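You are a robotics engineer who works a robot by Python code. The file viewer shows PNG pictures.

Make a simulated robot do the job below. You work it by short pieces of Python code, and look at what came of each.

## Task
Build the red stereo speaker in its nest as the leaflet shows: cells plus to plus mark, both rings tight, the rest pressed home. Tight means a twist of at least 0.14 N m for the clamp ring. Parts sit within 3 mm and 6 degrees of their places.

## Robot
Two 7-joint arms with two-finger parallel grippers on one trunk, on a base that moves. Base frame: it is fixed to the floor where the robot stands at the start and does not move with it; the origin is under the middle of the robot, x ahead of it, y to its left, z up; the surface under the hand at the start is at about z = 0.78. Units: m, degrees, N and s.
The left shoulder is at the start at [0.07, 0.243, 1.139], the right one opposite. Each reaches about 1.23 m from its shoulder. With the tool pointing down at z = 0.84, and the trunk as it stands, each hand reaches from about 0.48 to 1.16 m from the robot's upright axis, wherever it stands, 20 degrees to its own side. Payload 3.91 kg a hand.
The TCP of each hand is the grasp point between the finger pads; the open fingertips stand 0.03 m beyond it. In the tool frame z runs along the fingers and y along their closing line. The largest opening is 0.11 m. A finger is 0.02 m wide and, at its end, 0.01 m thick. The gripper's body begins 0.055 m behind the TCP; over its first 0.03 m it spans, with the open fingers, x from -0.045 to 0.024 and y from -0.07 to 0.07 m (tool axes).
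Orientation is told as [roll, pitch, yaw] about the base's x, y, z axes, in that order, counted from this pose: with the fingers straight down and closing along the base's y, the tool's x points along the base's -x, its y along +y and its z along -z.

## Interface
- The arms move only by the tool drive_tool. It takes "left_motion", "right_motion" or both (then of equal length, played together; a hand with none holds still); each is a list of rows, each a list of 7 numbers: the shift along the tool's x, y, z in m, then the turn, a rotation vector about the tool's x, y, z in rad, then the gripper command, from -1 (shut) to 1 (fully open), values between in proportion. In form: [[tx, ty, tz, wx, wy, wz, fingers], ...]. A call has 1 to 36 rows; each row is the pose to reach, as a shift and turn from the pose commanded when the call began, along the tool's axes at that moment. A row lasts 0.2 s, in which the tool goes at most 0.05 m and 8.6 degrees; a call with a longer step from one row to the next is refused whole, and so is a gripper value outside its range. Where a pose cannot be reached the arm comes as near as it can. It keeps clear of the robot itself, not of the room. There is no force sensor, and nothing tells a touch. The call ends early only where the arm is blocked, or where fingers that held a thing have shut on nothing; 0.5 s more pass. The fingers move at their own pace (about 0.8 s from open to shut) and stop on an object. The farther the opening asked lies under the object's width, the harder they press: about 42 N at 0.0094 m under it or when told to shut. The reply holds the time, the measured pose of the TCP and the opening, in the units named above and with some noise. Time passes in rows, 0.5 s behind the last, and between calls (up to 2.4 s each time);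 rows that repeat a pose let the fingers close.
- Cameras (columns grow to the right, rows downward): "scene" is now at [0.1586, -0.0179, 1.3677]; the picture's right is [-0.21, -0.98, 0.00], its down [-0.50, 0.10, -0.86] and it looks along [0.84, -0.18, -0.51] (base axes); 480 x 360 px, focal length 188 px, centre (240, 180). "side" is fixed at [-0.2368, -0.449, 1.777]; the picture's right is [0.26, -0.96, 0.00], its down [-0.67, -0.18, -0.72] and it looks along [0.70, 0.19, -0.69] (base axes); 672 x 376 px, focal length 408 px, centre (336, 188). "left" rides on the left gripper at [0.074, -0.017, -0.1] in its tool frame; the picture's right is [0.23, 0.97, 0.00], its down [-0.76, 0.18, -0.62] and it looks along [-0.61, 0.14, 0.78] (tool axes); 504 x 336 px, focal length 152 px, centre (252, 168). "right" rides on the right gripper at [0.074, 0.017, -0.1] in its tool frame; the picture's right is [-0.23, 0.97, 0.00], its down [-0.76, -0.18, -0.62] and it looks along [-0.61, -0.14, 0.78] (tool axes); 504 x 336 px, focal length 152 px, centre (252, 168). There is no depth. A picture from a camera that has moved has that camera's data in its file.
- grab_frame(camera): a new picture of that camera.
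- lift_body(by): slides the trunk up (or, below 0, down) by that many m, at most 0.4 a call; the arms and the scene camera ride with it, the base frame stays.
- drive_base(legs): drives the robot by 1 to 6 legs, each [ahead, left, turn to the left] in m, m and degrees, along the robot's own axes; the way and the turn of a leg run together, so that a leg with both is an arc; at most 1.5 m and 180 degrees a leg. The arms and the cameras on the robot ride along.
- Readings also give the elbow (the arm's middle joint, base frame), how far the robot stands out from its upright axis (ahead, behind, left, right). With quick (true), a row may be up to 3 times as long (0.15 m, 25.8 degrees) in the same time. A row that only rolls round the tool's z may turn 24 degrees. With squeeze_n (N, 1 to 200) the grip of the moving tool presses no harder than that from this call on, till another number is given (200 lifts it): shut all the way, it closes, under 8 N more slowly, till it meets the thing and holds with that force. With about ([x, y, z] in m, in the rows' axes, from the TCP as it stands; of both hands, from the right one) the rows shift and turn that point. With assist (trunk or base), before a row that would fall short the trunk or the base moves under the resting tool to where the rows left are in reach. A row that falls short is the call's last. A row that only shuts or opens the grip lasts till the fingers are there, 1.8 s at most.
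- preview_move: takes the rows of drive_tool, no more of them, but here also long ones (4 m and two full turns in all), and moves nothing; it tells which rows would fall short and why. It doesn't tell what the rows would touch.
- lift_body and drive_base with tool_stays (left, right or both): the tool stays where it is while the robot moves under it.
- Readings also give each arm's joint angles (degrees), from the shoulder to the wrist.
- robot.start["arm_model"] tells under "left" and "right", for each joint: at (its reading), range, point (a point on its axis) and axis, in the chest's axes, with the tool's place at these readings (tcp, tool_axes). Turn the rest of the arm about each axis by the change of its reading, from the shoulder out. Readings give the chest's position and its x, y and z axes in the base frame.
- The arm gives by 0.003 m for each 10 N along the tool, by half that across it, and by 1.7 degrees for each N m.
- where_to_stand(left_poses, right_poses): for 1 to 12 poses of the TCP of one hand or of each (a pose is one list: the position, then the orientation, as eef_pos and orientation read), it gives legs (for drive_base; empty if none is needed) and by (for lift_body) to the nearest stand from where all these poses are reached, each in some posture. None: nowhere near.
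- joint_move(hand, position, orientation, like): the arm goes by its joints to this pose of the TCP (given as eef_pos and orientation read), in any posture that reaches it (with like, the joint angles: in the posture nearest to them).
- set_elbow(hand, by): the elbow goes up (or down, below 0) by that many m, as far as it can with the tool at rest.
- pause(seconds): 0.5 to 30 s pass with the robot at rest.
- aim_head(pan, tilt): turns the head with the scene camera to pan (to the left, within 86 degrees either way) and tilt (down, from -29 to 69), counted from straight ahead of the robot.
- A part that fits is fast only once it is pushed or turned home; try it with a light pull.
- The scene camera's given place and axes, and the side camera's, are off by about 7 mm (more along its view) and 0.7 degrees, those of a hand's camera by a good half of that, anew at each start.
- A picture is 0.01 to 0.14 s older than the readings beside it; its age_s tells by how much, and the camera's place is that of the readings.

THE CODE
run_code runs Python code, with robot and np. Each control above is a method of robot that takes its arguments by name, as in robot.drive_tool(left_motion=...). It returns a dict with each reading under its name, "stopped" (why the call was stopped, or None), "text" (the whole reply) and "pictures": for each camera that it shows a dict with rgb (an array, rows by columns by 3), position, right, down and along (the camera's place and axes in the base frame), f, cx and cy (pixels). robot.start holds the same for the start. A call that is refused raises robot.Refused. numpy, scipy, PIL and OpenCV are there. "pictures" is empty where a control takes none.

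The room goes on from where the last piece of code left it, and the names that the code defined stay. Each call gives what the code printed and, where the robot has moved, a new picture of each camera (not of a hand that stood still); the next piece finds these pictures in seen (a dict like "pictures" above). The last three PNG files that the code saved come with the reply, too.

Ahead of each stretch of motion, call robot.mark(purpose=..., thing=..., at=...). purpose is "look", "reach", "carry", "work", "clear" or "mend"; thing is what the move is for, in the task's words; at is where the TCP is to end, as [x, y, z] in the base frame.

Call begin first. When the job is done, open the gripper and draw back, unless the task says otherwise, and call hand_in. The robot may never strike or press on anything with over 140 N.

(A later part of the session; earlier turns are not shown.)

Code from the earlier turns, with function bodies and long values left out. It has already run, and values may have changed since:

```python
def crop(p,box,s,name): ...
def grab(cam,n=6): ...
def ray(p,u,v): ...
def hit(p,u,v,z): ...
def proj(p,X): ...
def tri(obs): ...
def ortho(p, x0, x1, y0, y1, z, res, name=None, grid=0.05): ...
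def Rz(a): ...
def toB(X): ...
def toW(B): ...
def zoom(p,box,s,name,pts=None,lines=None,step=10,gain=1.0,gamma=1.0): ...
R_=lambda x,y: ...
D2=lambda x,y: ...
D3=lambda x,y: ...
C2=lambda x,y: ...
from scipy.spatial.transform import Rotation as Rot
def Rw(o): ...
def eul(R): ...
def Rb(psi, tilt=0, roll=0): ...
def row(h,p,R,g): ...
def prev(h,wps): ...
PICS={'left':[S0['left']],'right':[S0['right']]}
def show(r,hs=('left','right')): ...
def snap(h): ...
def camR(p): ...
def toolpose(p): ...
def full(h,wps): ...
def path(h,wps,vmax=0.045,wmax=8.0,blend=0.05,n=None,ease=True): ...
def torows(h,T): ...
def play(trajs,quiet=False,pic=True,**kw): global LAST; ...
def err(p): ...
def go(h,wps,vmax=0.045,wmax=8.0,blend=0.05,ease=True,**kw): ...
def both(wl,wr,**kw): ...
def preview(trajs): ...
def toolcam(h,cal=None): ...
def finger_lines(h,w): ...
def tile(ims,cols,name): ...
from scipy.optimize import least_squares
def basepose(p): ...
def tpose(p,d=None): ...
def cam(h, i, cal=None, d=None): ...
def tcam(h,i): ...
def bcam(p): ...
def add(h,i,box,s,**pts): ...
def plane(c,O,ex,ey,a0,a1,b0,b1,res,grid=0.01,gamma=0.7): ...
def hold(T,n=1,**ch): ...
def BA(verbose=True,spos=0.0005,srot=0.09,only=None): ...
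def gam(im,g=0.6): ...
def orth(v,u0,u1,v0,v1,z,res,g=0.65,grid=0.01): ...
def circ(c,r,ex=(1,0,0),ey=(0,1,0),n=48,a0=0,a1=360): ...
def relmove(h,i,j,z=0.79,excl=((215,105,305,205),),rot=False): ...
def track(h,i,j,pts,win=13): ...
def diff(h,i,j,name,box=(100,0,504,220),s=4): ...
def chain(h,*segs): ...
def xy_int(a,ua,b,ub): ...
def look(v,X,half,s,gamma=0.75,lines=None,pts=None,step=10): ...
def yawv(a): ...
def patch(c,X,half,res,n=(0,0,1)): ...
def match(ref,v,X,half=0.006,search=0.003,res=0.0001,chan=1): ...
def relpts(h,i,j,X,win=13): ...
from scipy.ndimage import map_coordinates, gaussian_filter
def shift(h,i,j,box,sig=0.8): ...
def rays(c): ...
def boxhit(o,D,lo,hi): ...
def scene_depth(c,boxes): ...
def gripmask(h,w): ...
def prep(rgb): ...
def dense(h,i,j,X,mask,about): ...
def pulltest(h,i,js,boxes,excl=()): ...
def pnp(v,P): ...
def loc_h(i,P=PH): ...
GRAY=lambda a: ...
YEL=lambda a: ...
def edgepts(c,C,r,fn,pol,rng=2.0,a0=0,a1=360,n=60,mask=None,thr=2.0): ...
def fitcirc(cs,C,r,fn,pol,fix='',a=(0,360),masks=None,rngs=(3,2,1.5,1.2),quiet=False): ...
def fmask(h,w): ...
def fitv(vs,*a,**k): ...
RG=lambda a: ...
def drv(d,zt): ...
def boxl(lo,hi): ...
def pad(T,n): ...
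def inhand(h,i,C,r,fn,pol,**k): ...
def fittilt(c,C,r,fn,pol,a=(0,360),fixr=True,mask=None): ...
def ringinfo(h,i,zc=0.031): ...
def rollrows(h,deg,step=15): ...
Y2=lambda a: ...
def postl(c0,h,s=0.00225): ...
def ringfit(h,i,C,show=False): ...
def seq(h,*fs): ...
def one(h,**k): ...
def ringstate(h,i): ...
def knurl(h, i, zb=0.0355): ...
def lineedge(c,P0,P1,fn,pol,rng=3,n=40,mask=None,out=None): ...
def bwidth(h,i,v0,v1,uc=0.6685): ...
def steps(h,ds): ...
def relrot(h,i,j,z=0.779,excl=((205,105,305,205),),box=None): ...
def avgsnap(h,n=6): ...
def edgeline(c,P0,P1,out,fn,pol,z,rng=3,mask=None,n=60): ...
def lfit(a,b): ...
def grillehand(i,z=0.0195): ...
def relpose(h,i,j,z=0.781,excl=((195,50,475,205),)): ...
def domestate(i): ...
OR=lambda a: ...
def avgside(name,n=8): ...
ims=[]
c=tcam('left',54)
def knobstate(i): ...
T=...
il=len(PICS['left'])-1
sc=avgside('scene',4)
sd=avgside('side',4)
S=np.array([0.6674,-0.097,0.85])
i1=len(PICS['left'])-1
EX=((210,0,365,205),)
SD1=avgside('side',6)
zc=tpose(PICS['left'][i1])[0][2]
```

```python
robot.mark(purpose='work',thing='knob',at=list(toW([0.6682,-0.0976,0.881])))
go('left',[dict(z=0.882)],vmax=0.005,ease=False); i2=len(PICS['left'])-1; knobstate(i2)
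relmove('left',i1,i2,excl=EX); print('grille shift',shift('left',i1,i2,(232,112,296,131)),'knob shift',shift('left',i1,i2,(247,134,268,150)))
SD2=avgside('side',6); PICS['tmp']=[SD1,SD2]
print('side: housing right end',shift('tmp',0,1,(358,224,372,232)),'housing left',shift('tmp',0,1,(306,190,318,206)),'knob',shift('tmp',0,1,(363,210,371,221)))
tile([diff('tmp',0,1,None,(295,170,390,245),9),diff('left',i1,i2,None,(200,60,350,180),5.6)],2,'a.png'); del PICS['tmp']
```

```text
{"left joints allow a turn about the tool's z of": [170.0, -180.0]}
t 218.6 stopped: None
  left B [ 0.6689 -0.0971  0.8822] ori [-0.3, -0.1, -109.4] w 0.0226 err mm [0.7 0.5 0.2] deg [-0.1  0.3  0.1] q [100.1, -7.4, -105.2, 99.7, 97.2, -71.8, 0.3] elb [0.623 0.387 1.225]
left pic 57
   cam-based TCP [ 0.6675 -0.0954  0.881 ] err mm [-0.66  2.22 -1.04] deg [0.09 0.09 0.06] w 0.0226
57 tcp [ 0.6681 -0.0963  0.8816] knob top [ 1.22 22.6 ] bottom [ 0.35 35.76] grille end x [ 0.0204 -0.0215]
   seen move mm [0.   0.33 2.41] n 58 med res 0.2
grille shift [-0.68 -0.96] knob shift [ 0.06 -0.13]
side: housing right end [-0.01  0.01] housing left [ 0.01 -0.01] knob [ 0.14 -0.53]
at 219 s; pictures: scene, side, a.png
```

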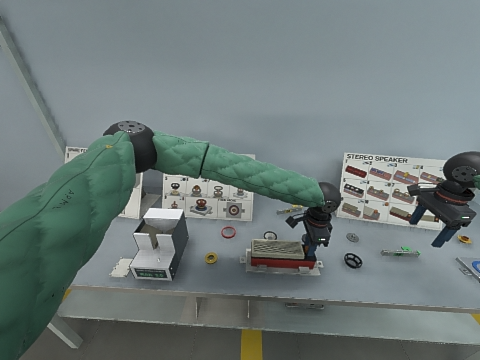

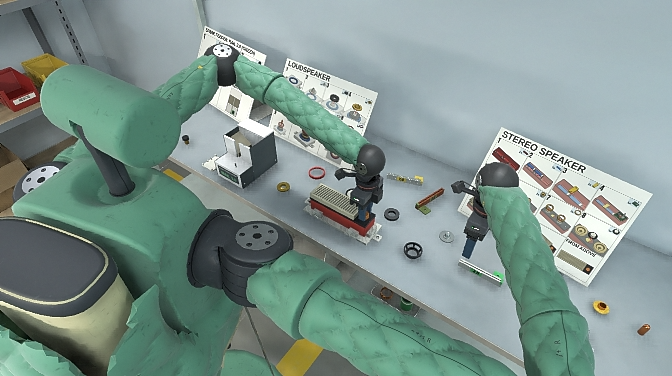

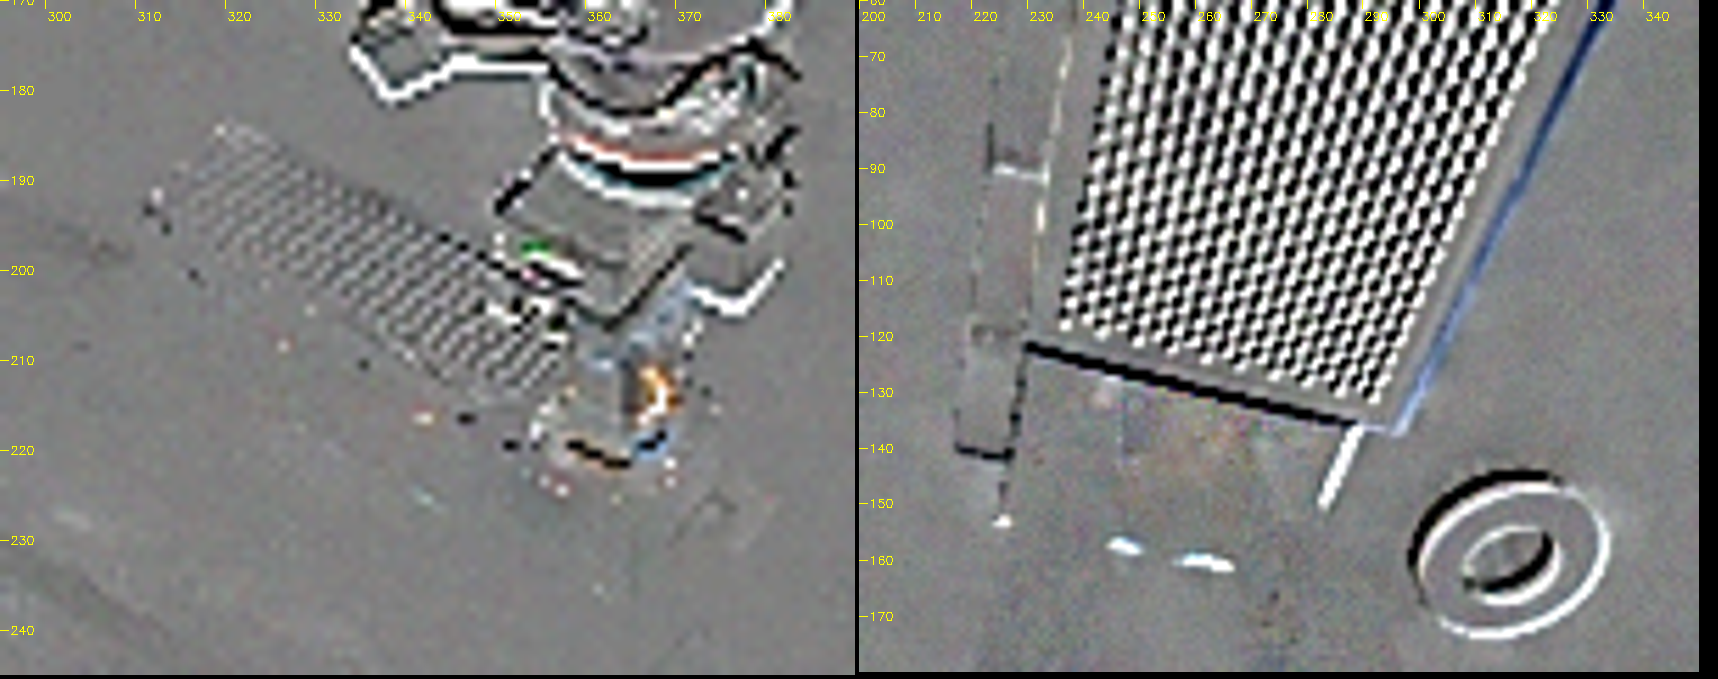

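```python
robot.mark(purpose='work',thing='knob',at=list(toW([0.6682,-0.0976,0.8782])))
go('left',[dict(z=0.878)],vmax=0.004,ease=False); j1=len(PICS['left'])-1; knobstate(j1); relmove('left',i1,j1,excl=EX)
SD1=avgside('side',6)
play({'left':steps('left',[1.5,1.5])}); j2=len(PICS['left'])-1
relpose('left',j1,j2,z=0.79,excl=EX); knobstate(j2)
SD2=avgside('side',6); PICS['tmp']=[SD1,SD2]
print('side: housing right end',shift('tmp',0,1,(358,224,372,232)),'housing left',shift('tmp',0,1,(306,190,318,206)))
tile([diff('tmp',0,1,None,(295,170,390,245),9)],1,'a.png'); del PICS['tmp']
```

```text
{"left joints allow a turn about the tool's z of": [170.0, -180.0]}
t 219.0 stopped: None
  left B [ 0.6691 -0.0962  0.8786] ori [-0.3, -0.1, -109.4] w 0.0226 err mm [0.9 1.4 0.6] deg [-0.1  0.3  0.1] q [99.9, -7.4, -105.3, 99.6, 97.0, -71.7, 0.3] elb [0.623 0.385 1.222]
left pic 58
   cam-based TCP [ 0.6673 -0.0952  0.8785] err mm [-0.9   2.39  0.46] deg [-0.07  0.11  0.11] w 0.0226
58 tcp [ 0.6681 -0.0957  0.8785] knob top [ 1.05 22.33] bottom [ 0.42 35.77] grille end x [ 0.0207 -0.023 ]
   seen move mm [ 0.28  0.27 -0.36] n 58 med res 0.1
{"left joints allow a turn about the tool's z of": [170.0, -170.0]}
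t 219.7 stopped: None
  left B [ 0.669  -0.0961  0.8786] ori [-0.1, -0.3, -106.7] w 0.0226 err mm [0.8 1.5 0.6] deg [-0.3   0.08 -0.2 ] q [100.0, -7.4, -105.4, 99.7, 97.0, -71.7, 3.0] elb [0.623 0.385 1.222]
left pic 59
   cam-based TCP [ 0.6691 -0.0964  0.8775] err mm [ 0.87  1.24 -0.49] deg [-0.03  0.07 -0.16] w 0.0226
   seen move mm [ 0.26 -0.   -0.02] deg [ 0.06 -0.06  2.68] n 137 res 0.6
59 tcp [ 0.669  -0.0963  0.8781] knob top [ 1.31 22.17] bottom [ 0.22 35.73] grille end x [ 0.0208 -0.067 ]
side: housing right end [0.02 0.  ] housing left [ 0.01 -0.  ]
at 220 s; pictures: scene, side, a.png
```

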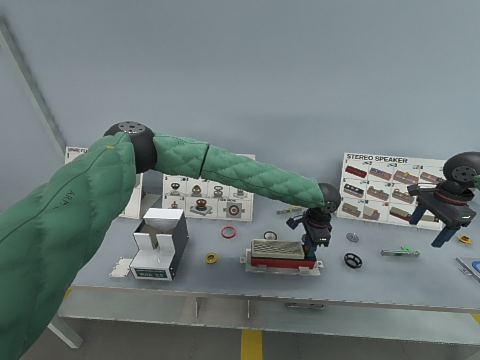

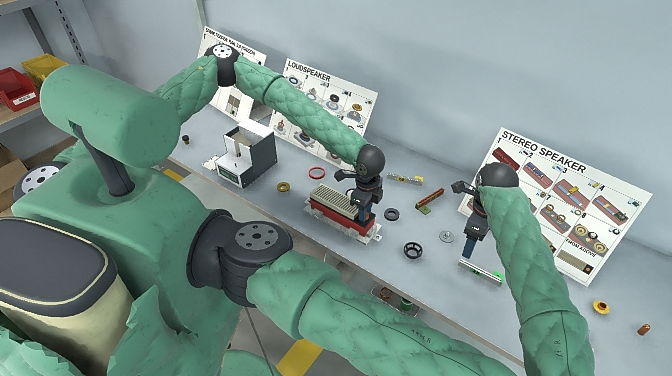

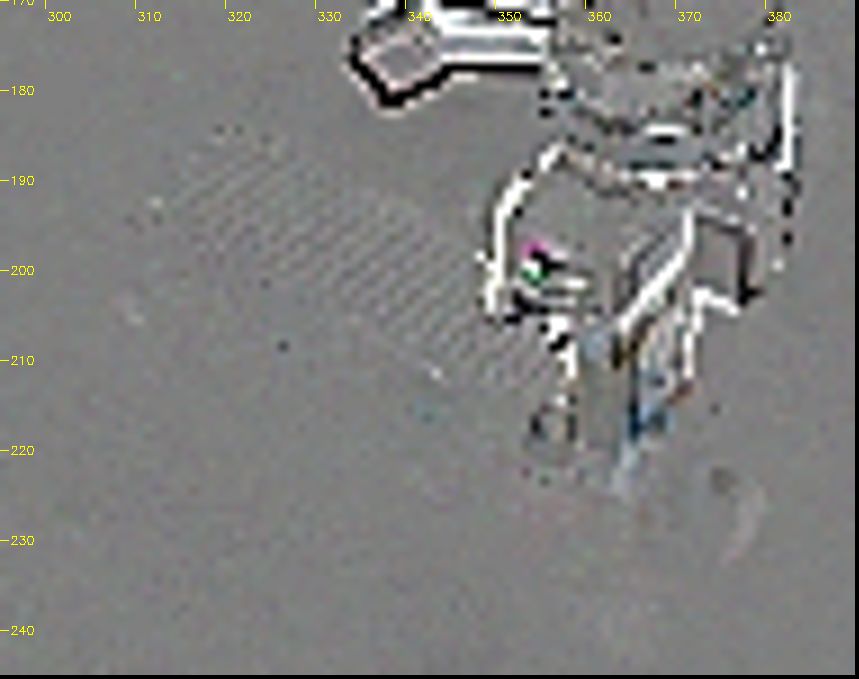

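```python
robot.mark(purpose='clear',thing='knob',at=list(toW([0.6682,-0.0976,0.8782])))
play({'left':one('left',w=0.040)}); j3=len(PICS['left'])-1
relpose('left',j2,j3,z=0.79,excl=EX); knobstate(j3)
fitv([('left',j3)],[0.6675,-0.097,0.856],0.012,lambda a:a[...,0]-a[...,2],-1,fix='z',a=(170,370))
sc=avgside('scene',4); sd=avgside('side',4)
tile([zoom(PICS['left'][k],(220,108,292,180),10,None,gamma=.6) for k in (j2,j3)]+[look(sc,S,20,18,gamma=.55),look(sd,S,20,18,gamma=.55)],2,'a.png')
```

```text
{"left joints allow a turn about the tool's z of": [170.0, -170.0]}
t 220.4 stopped: None
  left B [ 0.6671 -0.0972  0.8771] ori [-0.1, -0.2, -106.7] w 0.0393 err mm [-1.1  0.4 -0.9] deg [-0.2   0.09 -0.2 ] q [99.9, -7.5, -105.4, 99.7, 96.9, -71.7, 3.1] elb [0.622 0.383 1.221]
left pic 60
   cam-based TCP [ 0.6667 -0.0971  0.8766] err mm [-1.52  0.5  -1.43] deg [ 0.04  0.21 -0.19] w 0.0393
   seen move mm [-0.64 -0.45 -1.29] deg [0.03 0.05 0.08] n 157 res 0.14
60 tcp [ 0.6669 -0.0973  0.8769] knob top [ 1.8  21.41] bottom [ 1.41 35.17] grille end x [ 0.0212 -0.0678]
circle [ 0.6681 -0.0973  0.856   0.0123] n [60] med res mm 0.13
cam (289, 229, 329, 269) 18
cam (345, 197, 385, 237) 18
at 220 s; pictures: scene, left, side, a.png
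```

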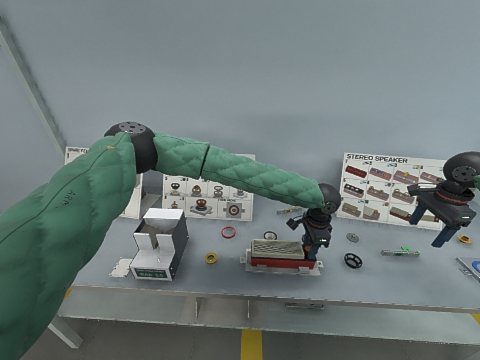

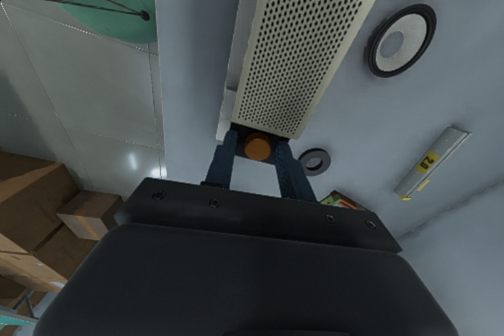

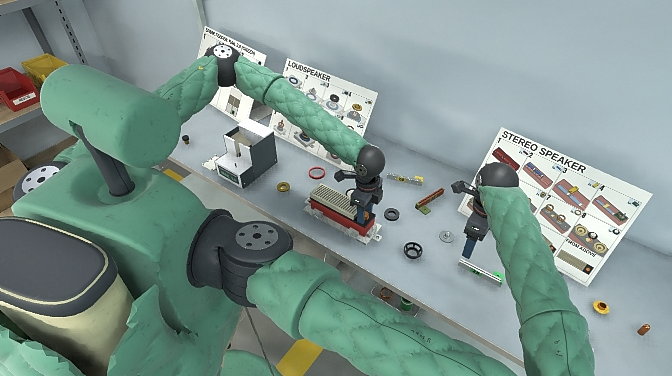

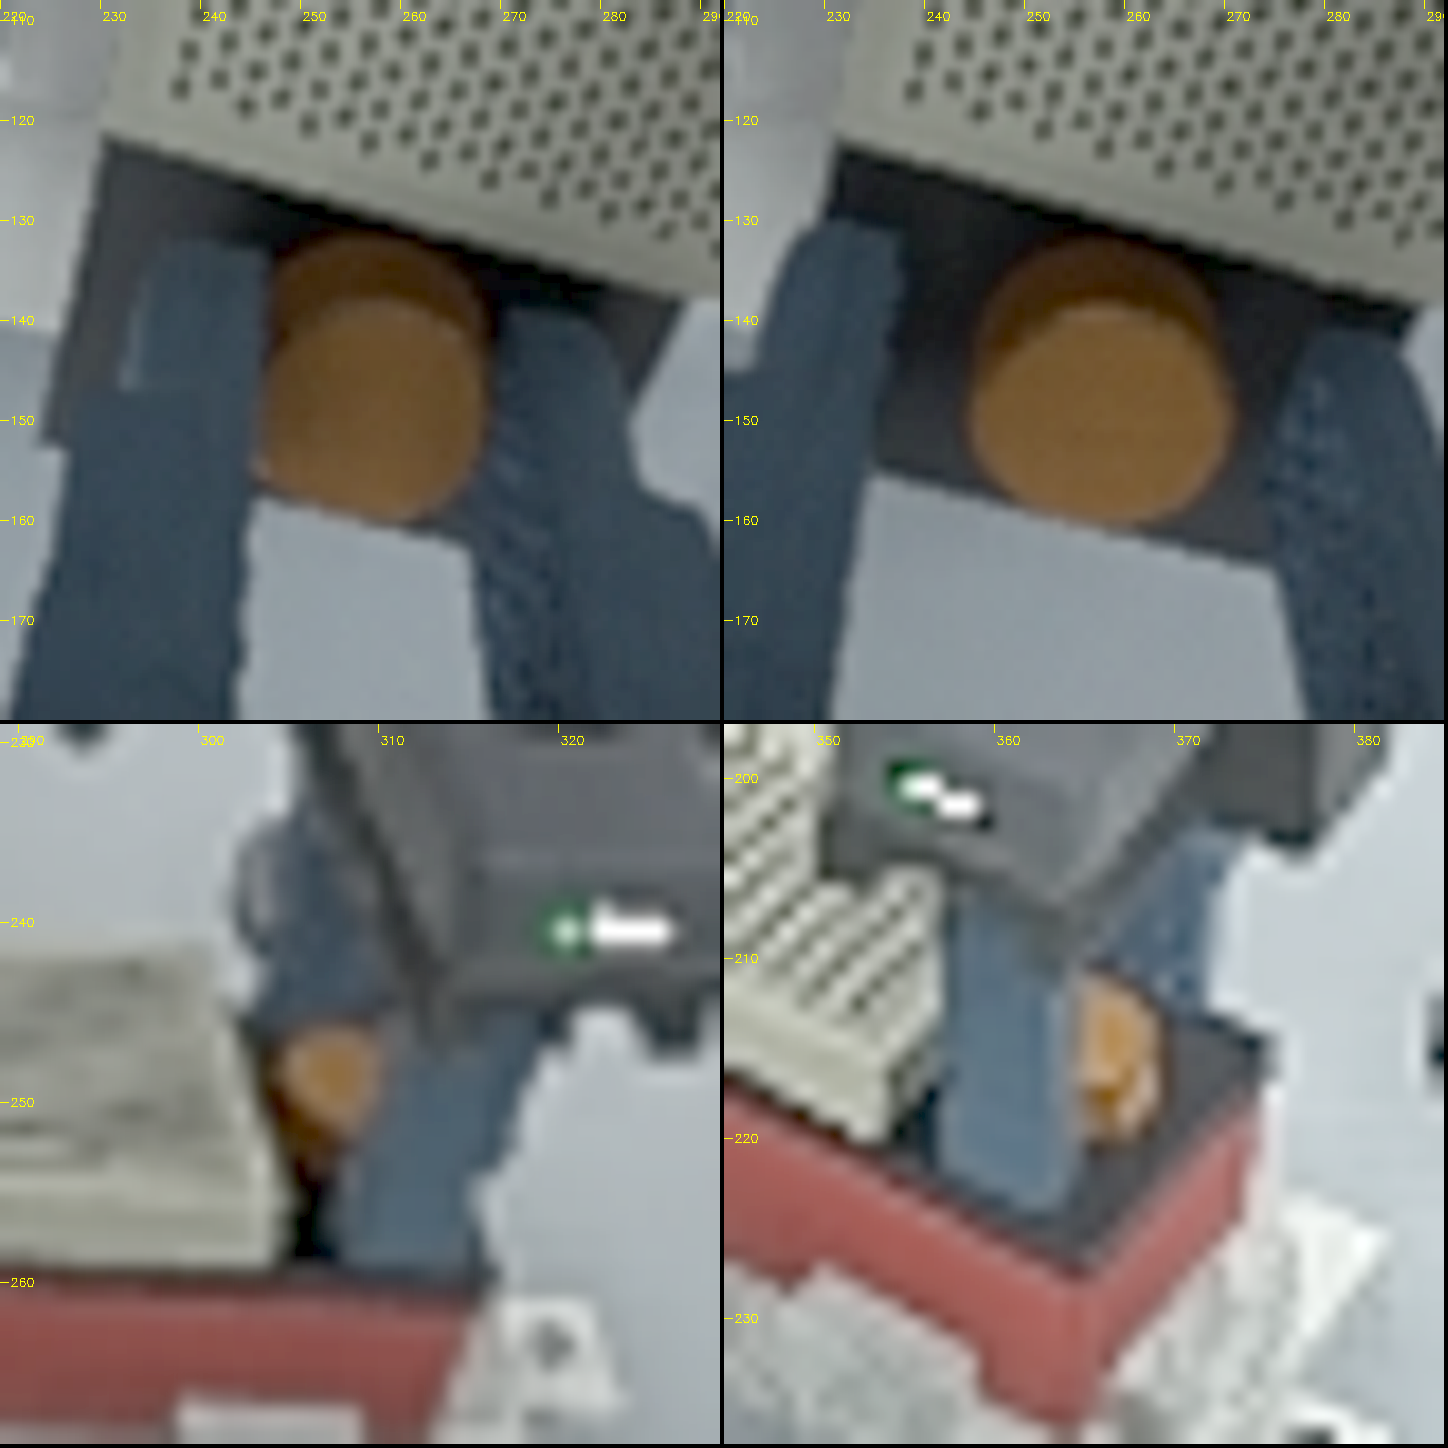

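```python
for i in range(19,28): print(i,tpose(PICS['right'][i])[0].round(4),PICS['right'][i]['w'])
BD=np.array([0.668,-0.08,0.80])
tile([look(('right',27),BD,42,8.5,gamma=.6),look(('right',22),BD,42,8.5,gamma=.6),look(('right',12),BD,42,8.5,gamma=.6),look(('right',20),BD,42,8.5,gamma=.6)],2,'a.png')
tile([zoom(PICS['right'][i],(150,50,370,210),2.1,None,gamma=.6,step=40) for i in range(9,21)],3,'b.png')
```

```text
19 [ 0.6671 -0.0975  0.8477] 0.0047
20 [ 0.6674 -0.0955  0.857 ] 0.0047
21 [ 0.6657 -0.0969  0.8457] 0.0047
22 [ 0.666  -0.0969  0.8458] 0.0047
23 [ 0.6665 -0.0972  0.8464] 0.0047
24 [ 0.6663 -0.0969  0.8421] 0.0048
25 [ 0.6661 -0.0969  0.8434] 0.0047
26 [ 0.667  -0.0975  0.8425] 0.0127
27 [ 0.705  -0.099   0.8949] 0.03
('right', 27) (219, 44, 303, 128) 8.5
('right', 22) (227, 96, 311, 180) 8.5
('right', 12) (220, 49, 304, 133) 8.5
('right', 20) (225, 90, 309, 174) 8.5
at 220 s; pictures: a.png, b.png
```

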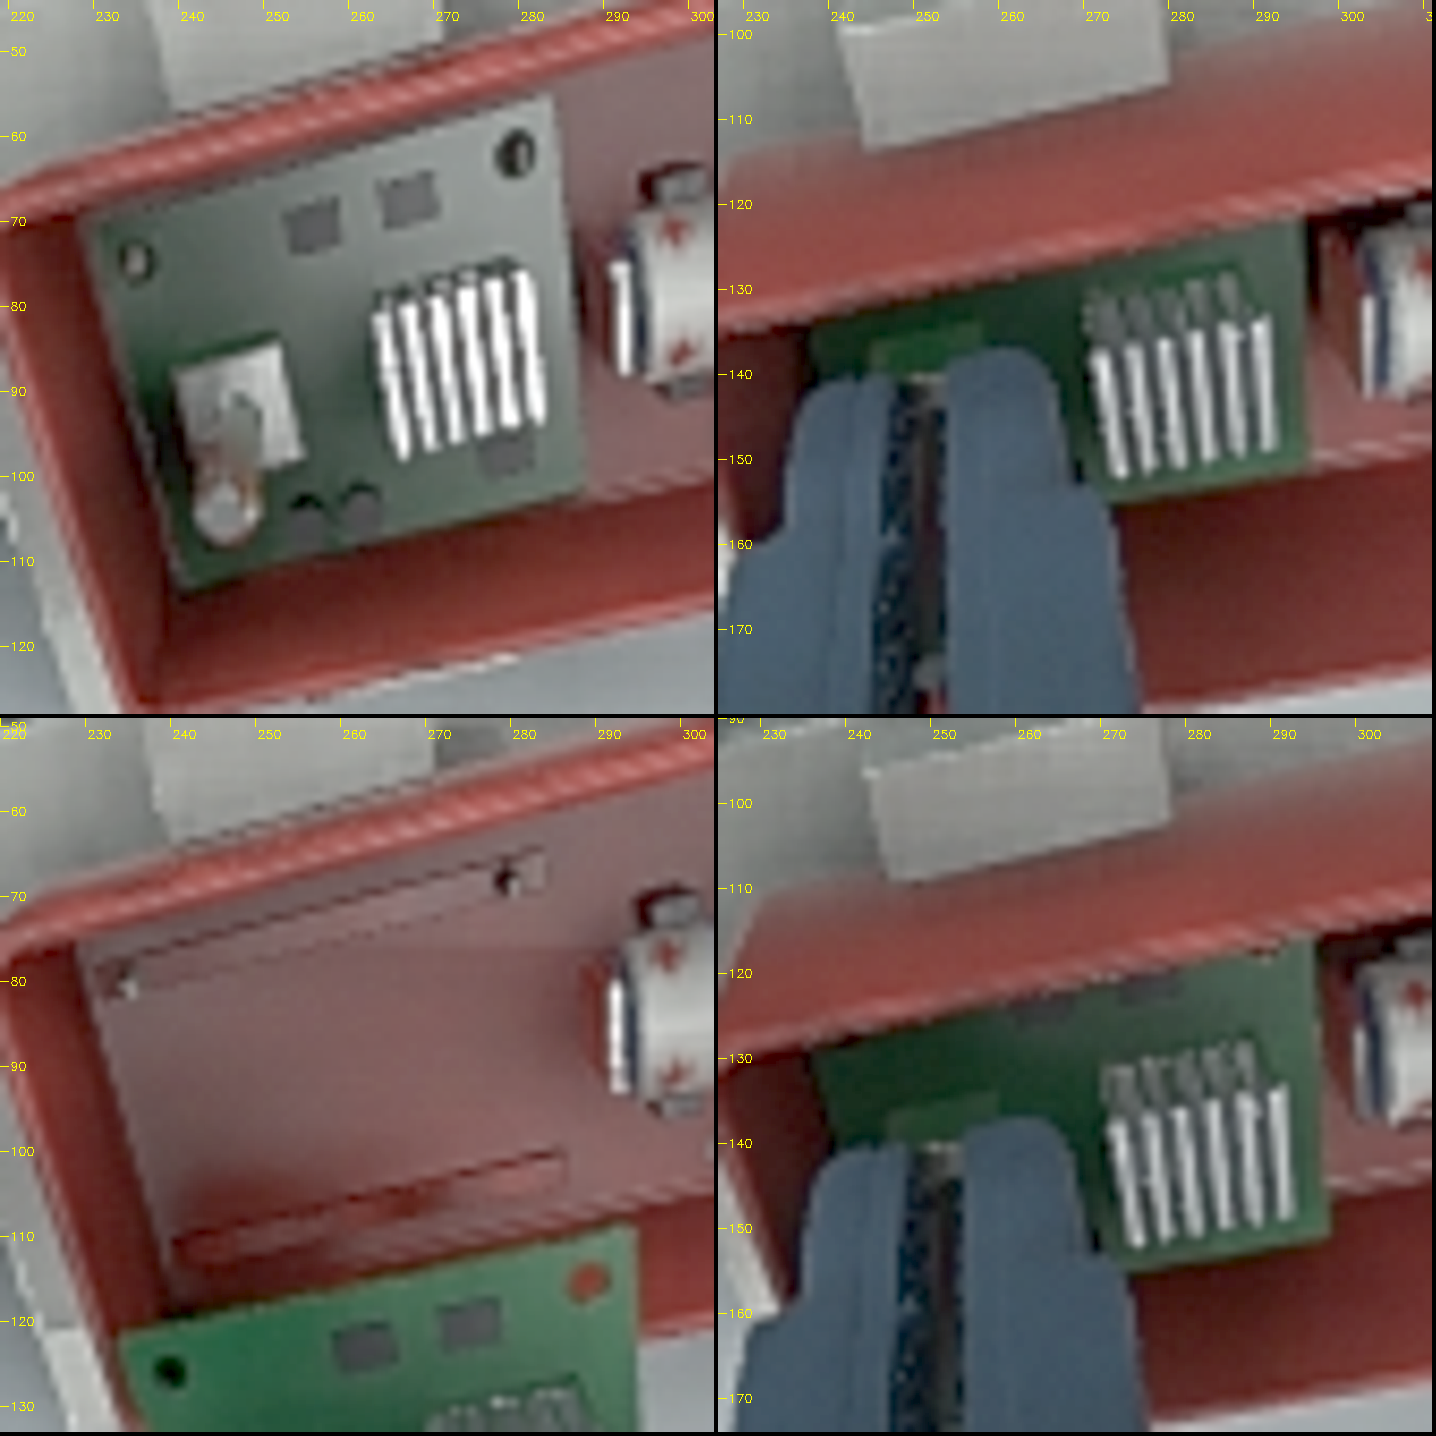

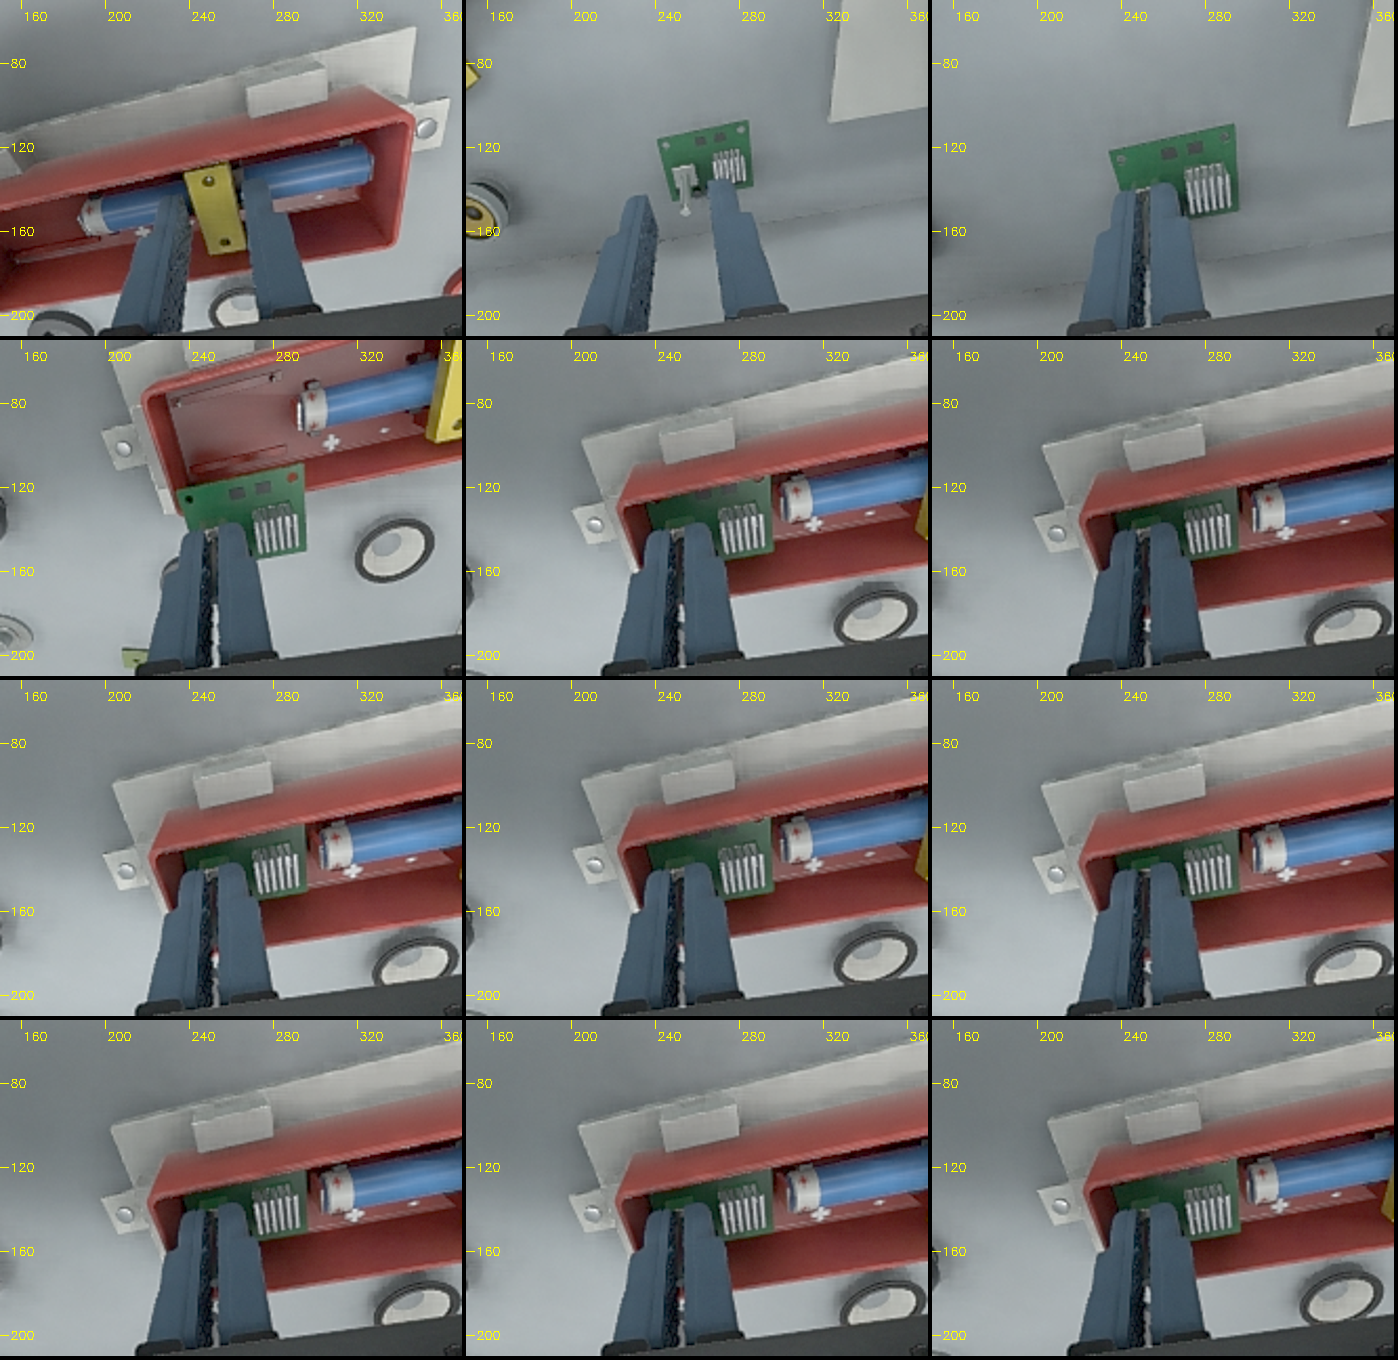

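```python
robot.mark(purpose='work',thing='knob',at=list(toW([0.669,-0.0973,0.8782])))
play({'left':seq('left',lambda:one('left',u=0.6689,v=-0.0974,z=0.879),lambda:one('left',w=0))}); k1=len(PICS['left'])-1
relpose('left',j3,k1,z=0.79,excl=EX); knobstate(k1)
SD1=avgside('side',6)
play({'left':steps('left',[1.25,1.25])}); k2=len(PICS['left'])-1
relpose('left',k1,k2,z=0.79,excl=EX); knobstate(k2)
SD2=avgside('side',6); PICS['tmp']=[SD1,SD2]
print('side: housing right end',shift('tmp',0,1,(358,224,372,232)),'housing left',shift('tmp',0,1,(306,190,318,206)))
tile([diff('tmp',0,1,None,(295,170,390,245),9)],1,'a.png'); del PICS['tmp']
```

```text
{"left joints allow a turn about the tool's z of": [170.0, -170.0]}
t 221.1 stopped: None
  left B [ 0.6676 -0.0969  0.8782] ori [-0.2, -0.2, -106.7] w 0.0223 err mm [-1.3  0.5 -0.8] deg [-0.21  0.19 -0.2 ] q [99.9, -7.4, -105.3, 99.5, 97.1, -71.8, 2.9] elb [0.626 0.386 1.224]
left pic 61
   cam-based TCP [ 0.6681 -0.0967  0.8786] err mm [-0.75  0.68 -0.43] deg [-0.03  0.18 -0.17] w 0.0223
   seen move mm [0.94 0.25 1.69] deg [ 0.07  0.02 -0.  ] n 163 res 0.14
61 tcp [ 0.6679 -0.0969  0.8784] knob top [ 0.94 22.29] bottom [ 0.46 36.44] grille end x [ 0.0209 -0.0672]
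{"left joints allow a turn about the tool's z of": [170.0, -170.0]}
t 221.8 stopped: None
  left B [ 0.6679 -0.0967  0.8782] ori [-0.2, 0.0, -104.0] w 0.0223 err mm [-1.   0.7 -0.8] deg [-0.02  0.2  -0.  ] q [99.9, -7.4, -105.4, 99.5, 97.2, -71.9, 5.5] elb [0.626 0.386 1.224]
left pic 62
   cam-based TCP [ 0.6687 -0.0962  0.878 ] err mm [-0.21  1.23 -1.03] deg [ 0.18  0.23 -0.14] w 0.0223
   seen move mm [ 0.04  0.1  -0.31] deg [0.07 0.03 2.37] n 137 res 0.47
62 tcp [ 0.6683 -0.0965  0.8782] knob top [ 0.65 22.13] bottom [ 0.46 36.45] grille end x [ 0.0209 -0.1074]
side: housing right end [-0.01  0.  ] housing left [ 0. -0.]
at 222 s; pictures: scene, left, side, a.png
```

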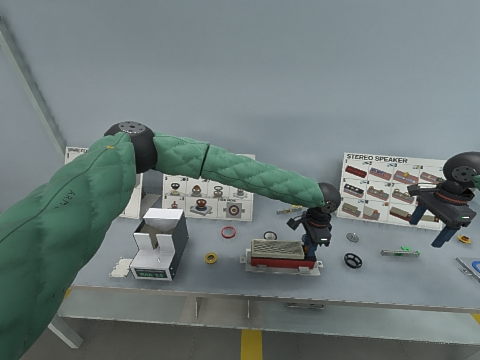

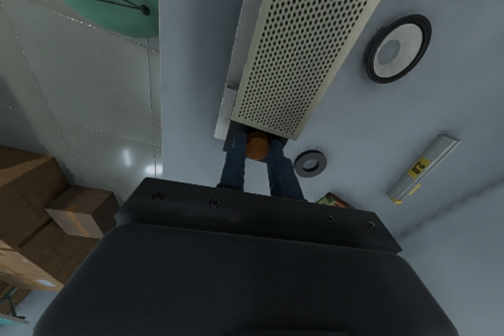

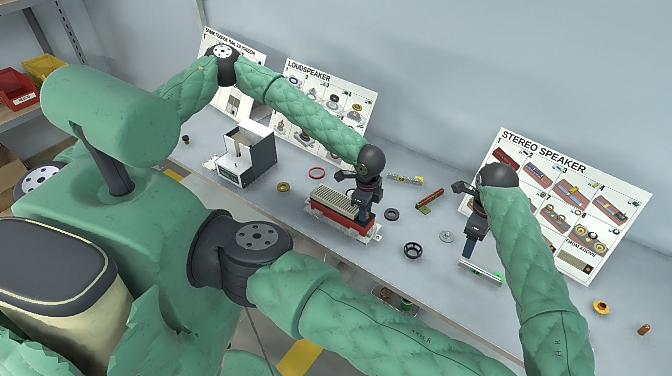

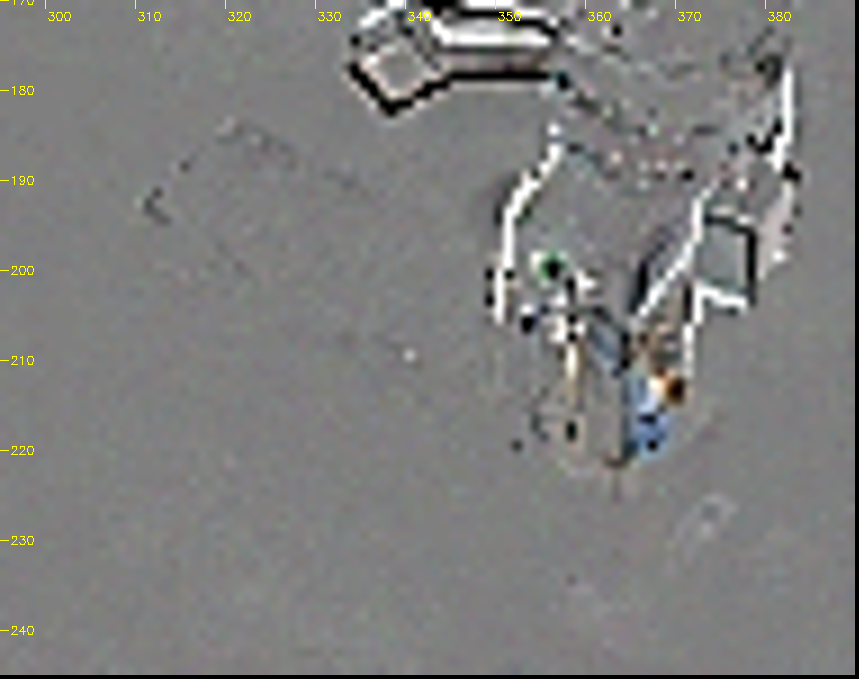

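```python
def regtop(i,ref=56,zref=0.0187):
    c=toolcam('left'); A_=gaussian_filter(GRAY(PICS['left'][ref]['rgb'].astype(float)),0.6); B_=gaussian_filter(GRAY(PICS['left'][i]['rgb'].astype(float)),0.6)
    X,Y=np.meshgrid(np.arange(0.0225,0.088,0.0003),np.arange(-0.027,0.029,0.0003)); P=np.c_[X.ravel(),Y.ravel(),0*X.ravel()+zref]
    samp=lambda im,Q:(lambda q:map_coordinates(im,[q[:,1]-.5,q[:,0]-.5],order=3,mode='nearest'))(proj(c,Q))
    hp=lambda v:(lambda m:((m-gaussian_filter(m,8))/np.sqrt(gaussian_filter((m-gaussian_filter(m,8))**2,20)+4)).ravel())(v.reshape(X.shape))
    a=hp(samp(A_,P)); x0,R0=tpose(PICS['left'][ref]); x1,R1=tpose(PICS['left'][i])
    t0=np.r_[R0.T@(x1-x0),Rot.from_matrix(R0.T@R1).as_rotvec()]
    f=lambda t:hp(samp(B_,(P-t[:3])@Rot.from_rotvec(t[3:]).as_matrix()))-a
    best=min((t0+[dx,dy,0,0,0,0] for dx in np.arange(-1.5,1.6,.5)*1e-3 for dy in np.arange(-1.5,1.6,.5)*1e-3),key=lambda t:(f(t)**2).sum()*(1+1e4*((t-t0)**2).sum()))
    o=least_squares(f,best,x_scale=1e-3,diff_step=None)
    cz=toB(PICS['left'][i]['cmd'][0])[2]
    print(i,'cmd z',round(cz,4),'rise mm',(-o.x[2]*1000).round(2),'rise-cmd',(-o.x[2]*1000-(cz-0.879)*1000).round(2),'xy',(o.x[:2]*1000).round(2),'deg',np.degrees(o.x[3:]).round(2),'rms',o.fun.std().round(2))
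for i in (54,55,57,58,59,60,61,62): regtop(i)
```

```text
54 cmd z 0.902 rise mm 23.62 rise-cmd 0.62 xy [0.81 0.55] deg [ 0.24  0.13 -0.01] rms 0.3
55 cmd z 0.88 rise mm 1.27 rise-cmd 0.27 xy [-0.06 -0.04] deg [ 0.07  0.08 -0.02] rms 0.22
57 cmd z 0.882 rise mm 2.37 rise-cmd -0.63 xy [0.29 0.38] deg [0.1  0.01 0.  ] rms 0.23
58 cmd z 0.878 rise mm 0.04 rise-cmd 1.04 xy [0.28 0.38] deg [ 0.15 -0.01 -0.02] rms 0.29
59 cmd z 0.878 rise mm 0.08 rise-cmd 1.08 xy [0.41 0.42] deg [ 0.12 -0.01 -2.65] rms 0.23
60 cmd z 0.878 rise mm -1.26 rise-cmd -0.26 xy [-0.02 -0.29] deg [ 0.1   0.   -2.75] rms 0.23
61 cmd z 0.879 rise mm 0.34 rise-cmd 0.34 xy [0.23 0.82] deg [ 0.21  0.15 -2.75] rms 0.23
62 cmd z 0.879 rise mm 0.33 rise-cmd 0.33 xy [0.35 0.95] deg [ 0.2   0.15 -5.12] rms 0.24
at 222 s; pictures: none, as the robot has not moved
```

```python
S0=np.array([0.6674,-0.097,0.8438])
ims=[]
for v in (('right',33),('left',31),('left',41),('left',43)):
    ims.append(look(v,S0+[0,0,.005],16,16,gamma=.55,step=5,lines=[circ(S0,.004),circ(S0+[0,0,.011],.0022)]))
tile(ims,2,'a.png')
c27,c22=cam('right',27),cam('right',22)
print('fin front',tri([(c27,280.5,75.8),(c22,291,133.3)])); print('fin back',tri([(c27,282.5,93.5),(c22,292,149)]))
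print('board corner',tri([(c27,287.5,101.5),(c22,296,151.3)]))
for q in [(279.8,62.2),(235,74.8),(284,55),(229,69.5),(240,113)]: print(hit(c27,*q,0.797).round(4))
print('shaft top',hit(c27,245.5,104.3,0.855))
```

```text
('right', 33) (185, 140, 217, 172) 16
('left', 31) (89, 144, 121, 176) 16
('left', 41) (398, 131, 430, 163) 16
('left', 43) (412, 109, 444, 141) 16
fin front (array([ 0.6601, -0.0601,  0.8138]), [array([-0.,  0.]), array([ 0.1, -0. ])])
fin back (array([ 0.6768, -0.0603,  0.8142]), [array([-0.3,  0.1]), array([ 0.3, -0.1])])
board corner (array([ 0.6907, -0.054 ,  0.7992]), [array([-0.4,  0.1]), array([ 0.4, -0.1])])
[ 0.6505 -0.0572  0.797 ]
[ 0.6501 -0.1061  0.797 ]
[ 0.6455 -0.0523  0.797 ]
[ 0.6439 -0.1108  0.797 ]
[ 0.6911 -0.1126  0.797 ]
shaft top [ 0.6673 -0.0964  0.855 ]
at 222 s; pictures: a.png
```

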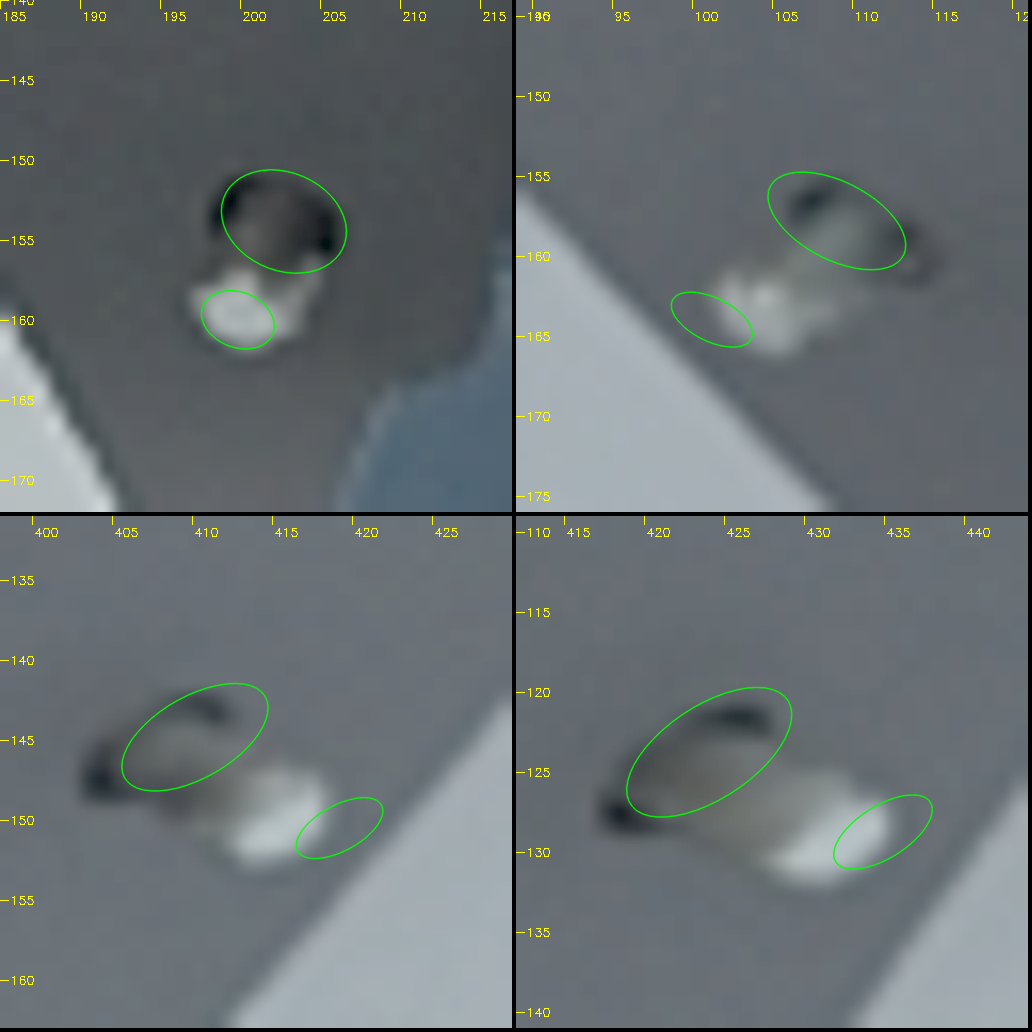

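```python
robot.mark(purpose='work',thing='knob',at=list(toW([0.6687,-0.0974,0.8905])))
T=seq('left',lambda:one('left',psi=-87.2,u=0.6686),lambda:path('left',[dict(z=0.8905)],vmax=0.004,ease=False))
SD0=avgside('side',6)
play({'left':T}); m1=len(PICS['left'])-1; regtop(m1); knobstate(m1)
SD1=avgside('side',6); sc=avgside('scene',6); PICS['tmp']=[SD0,SD1]
print('side: housing right end',shift('tmp',0,1,(358,224,372,232)),'housing left',shift('tmp',0,1,(306,190,318,206)))
tile([diff('tmp',0,1,None,(300,170,380,245),9),zoom(PICS['left'][m1],(220,108,292,180),10,None,gamma=.6),look(sc,S,20,18,gamma=.55),look(SD1,S,20,18,gamma=.55)],2,'a.png'); del PICS['tmp']
```

```text
{"left joints allow a turn about the tool's z of": [170.0, -180.0]}
t 222.8 stopped: None
  left B [ 0.6668 -0.0968  0.8892] ori [0.1, 0.1, -106.5] w 0.0223 err mm [-1.8  0.6 -1.3] deg [ 0.1  -0.09  0.2 ] q [101.1, -7.3, -105.0, 99.9, 97.8, -72.0, 3.3] elb [0.621 0.387 1.23 ]
left pic 63
   cam-based TCP [ 0.6679 -0.0946  0.8896] err mm [-0.74  2.77 -0.93] deg [ 0.17 -0.24  0.19] w 0.0223
63 cmd z 0.8905 rise mm 11.66 rise-cmd 0.16 xy [0.82 0.15] deg [-0.31  0.24 -2.96] rms 0.26
63 tcp [ 0.6673 -0.0957  0.8894] knob top [ 0.27 23.26] bottom [ 0.83 36.93] grille end x [ 0.0204 -0.0713]
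side: housing right end [0.01 0.01] housing left [0.02 0.01]
cam (289, 228, 329, 268) 18
cam (345, 197, 385, 237) 18
at 223 s; pictures: scene, left, side, a.png
```

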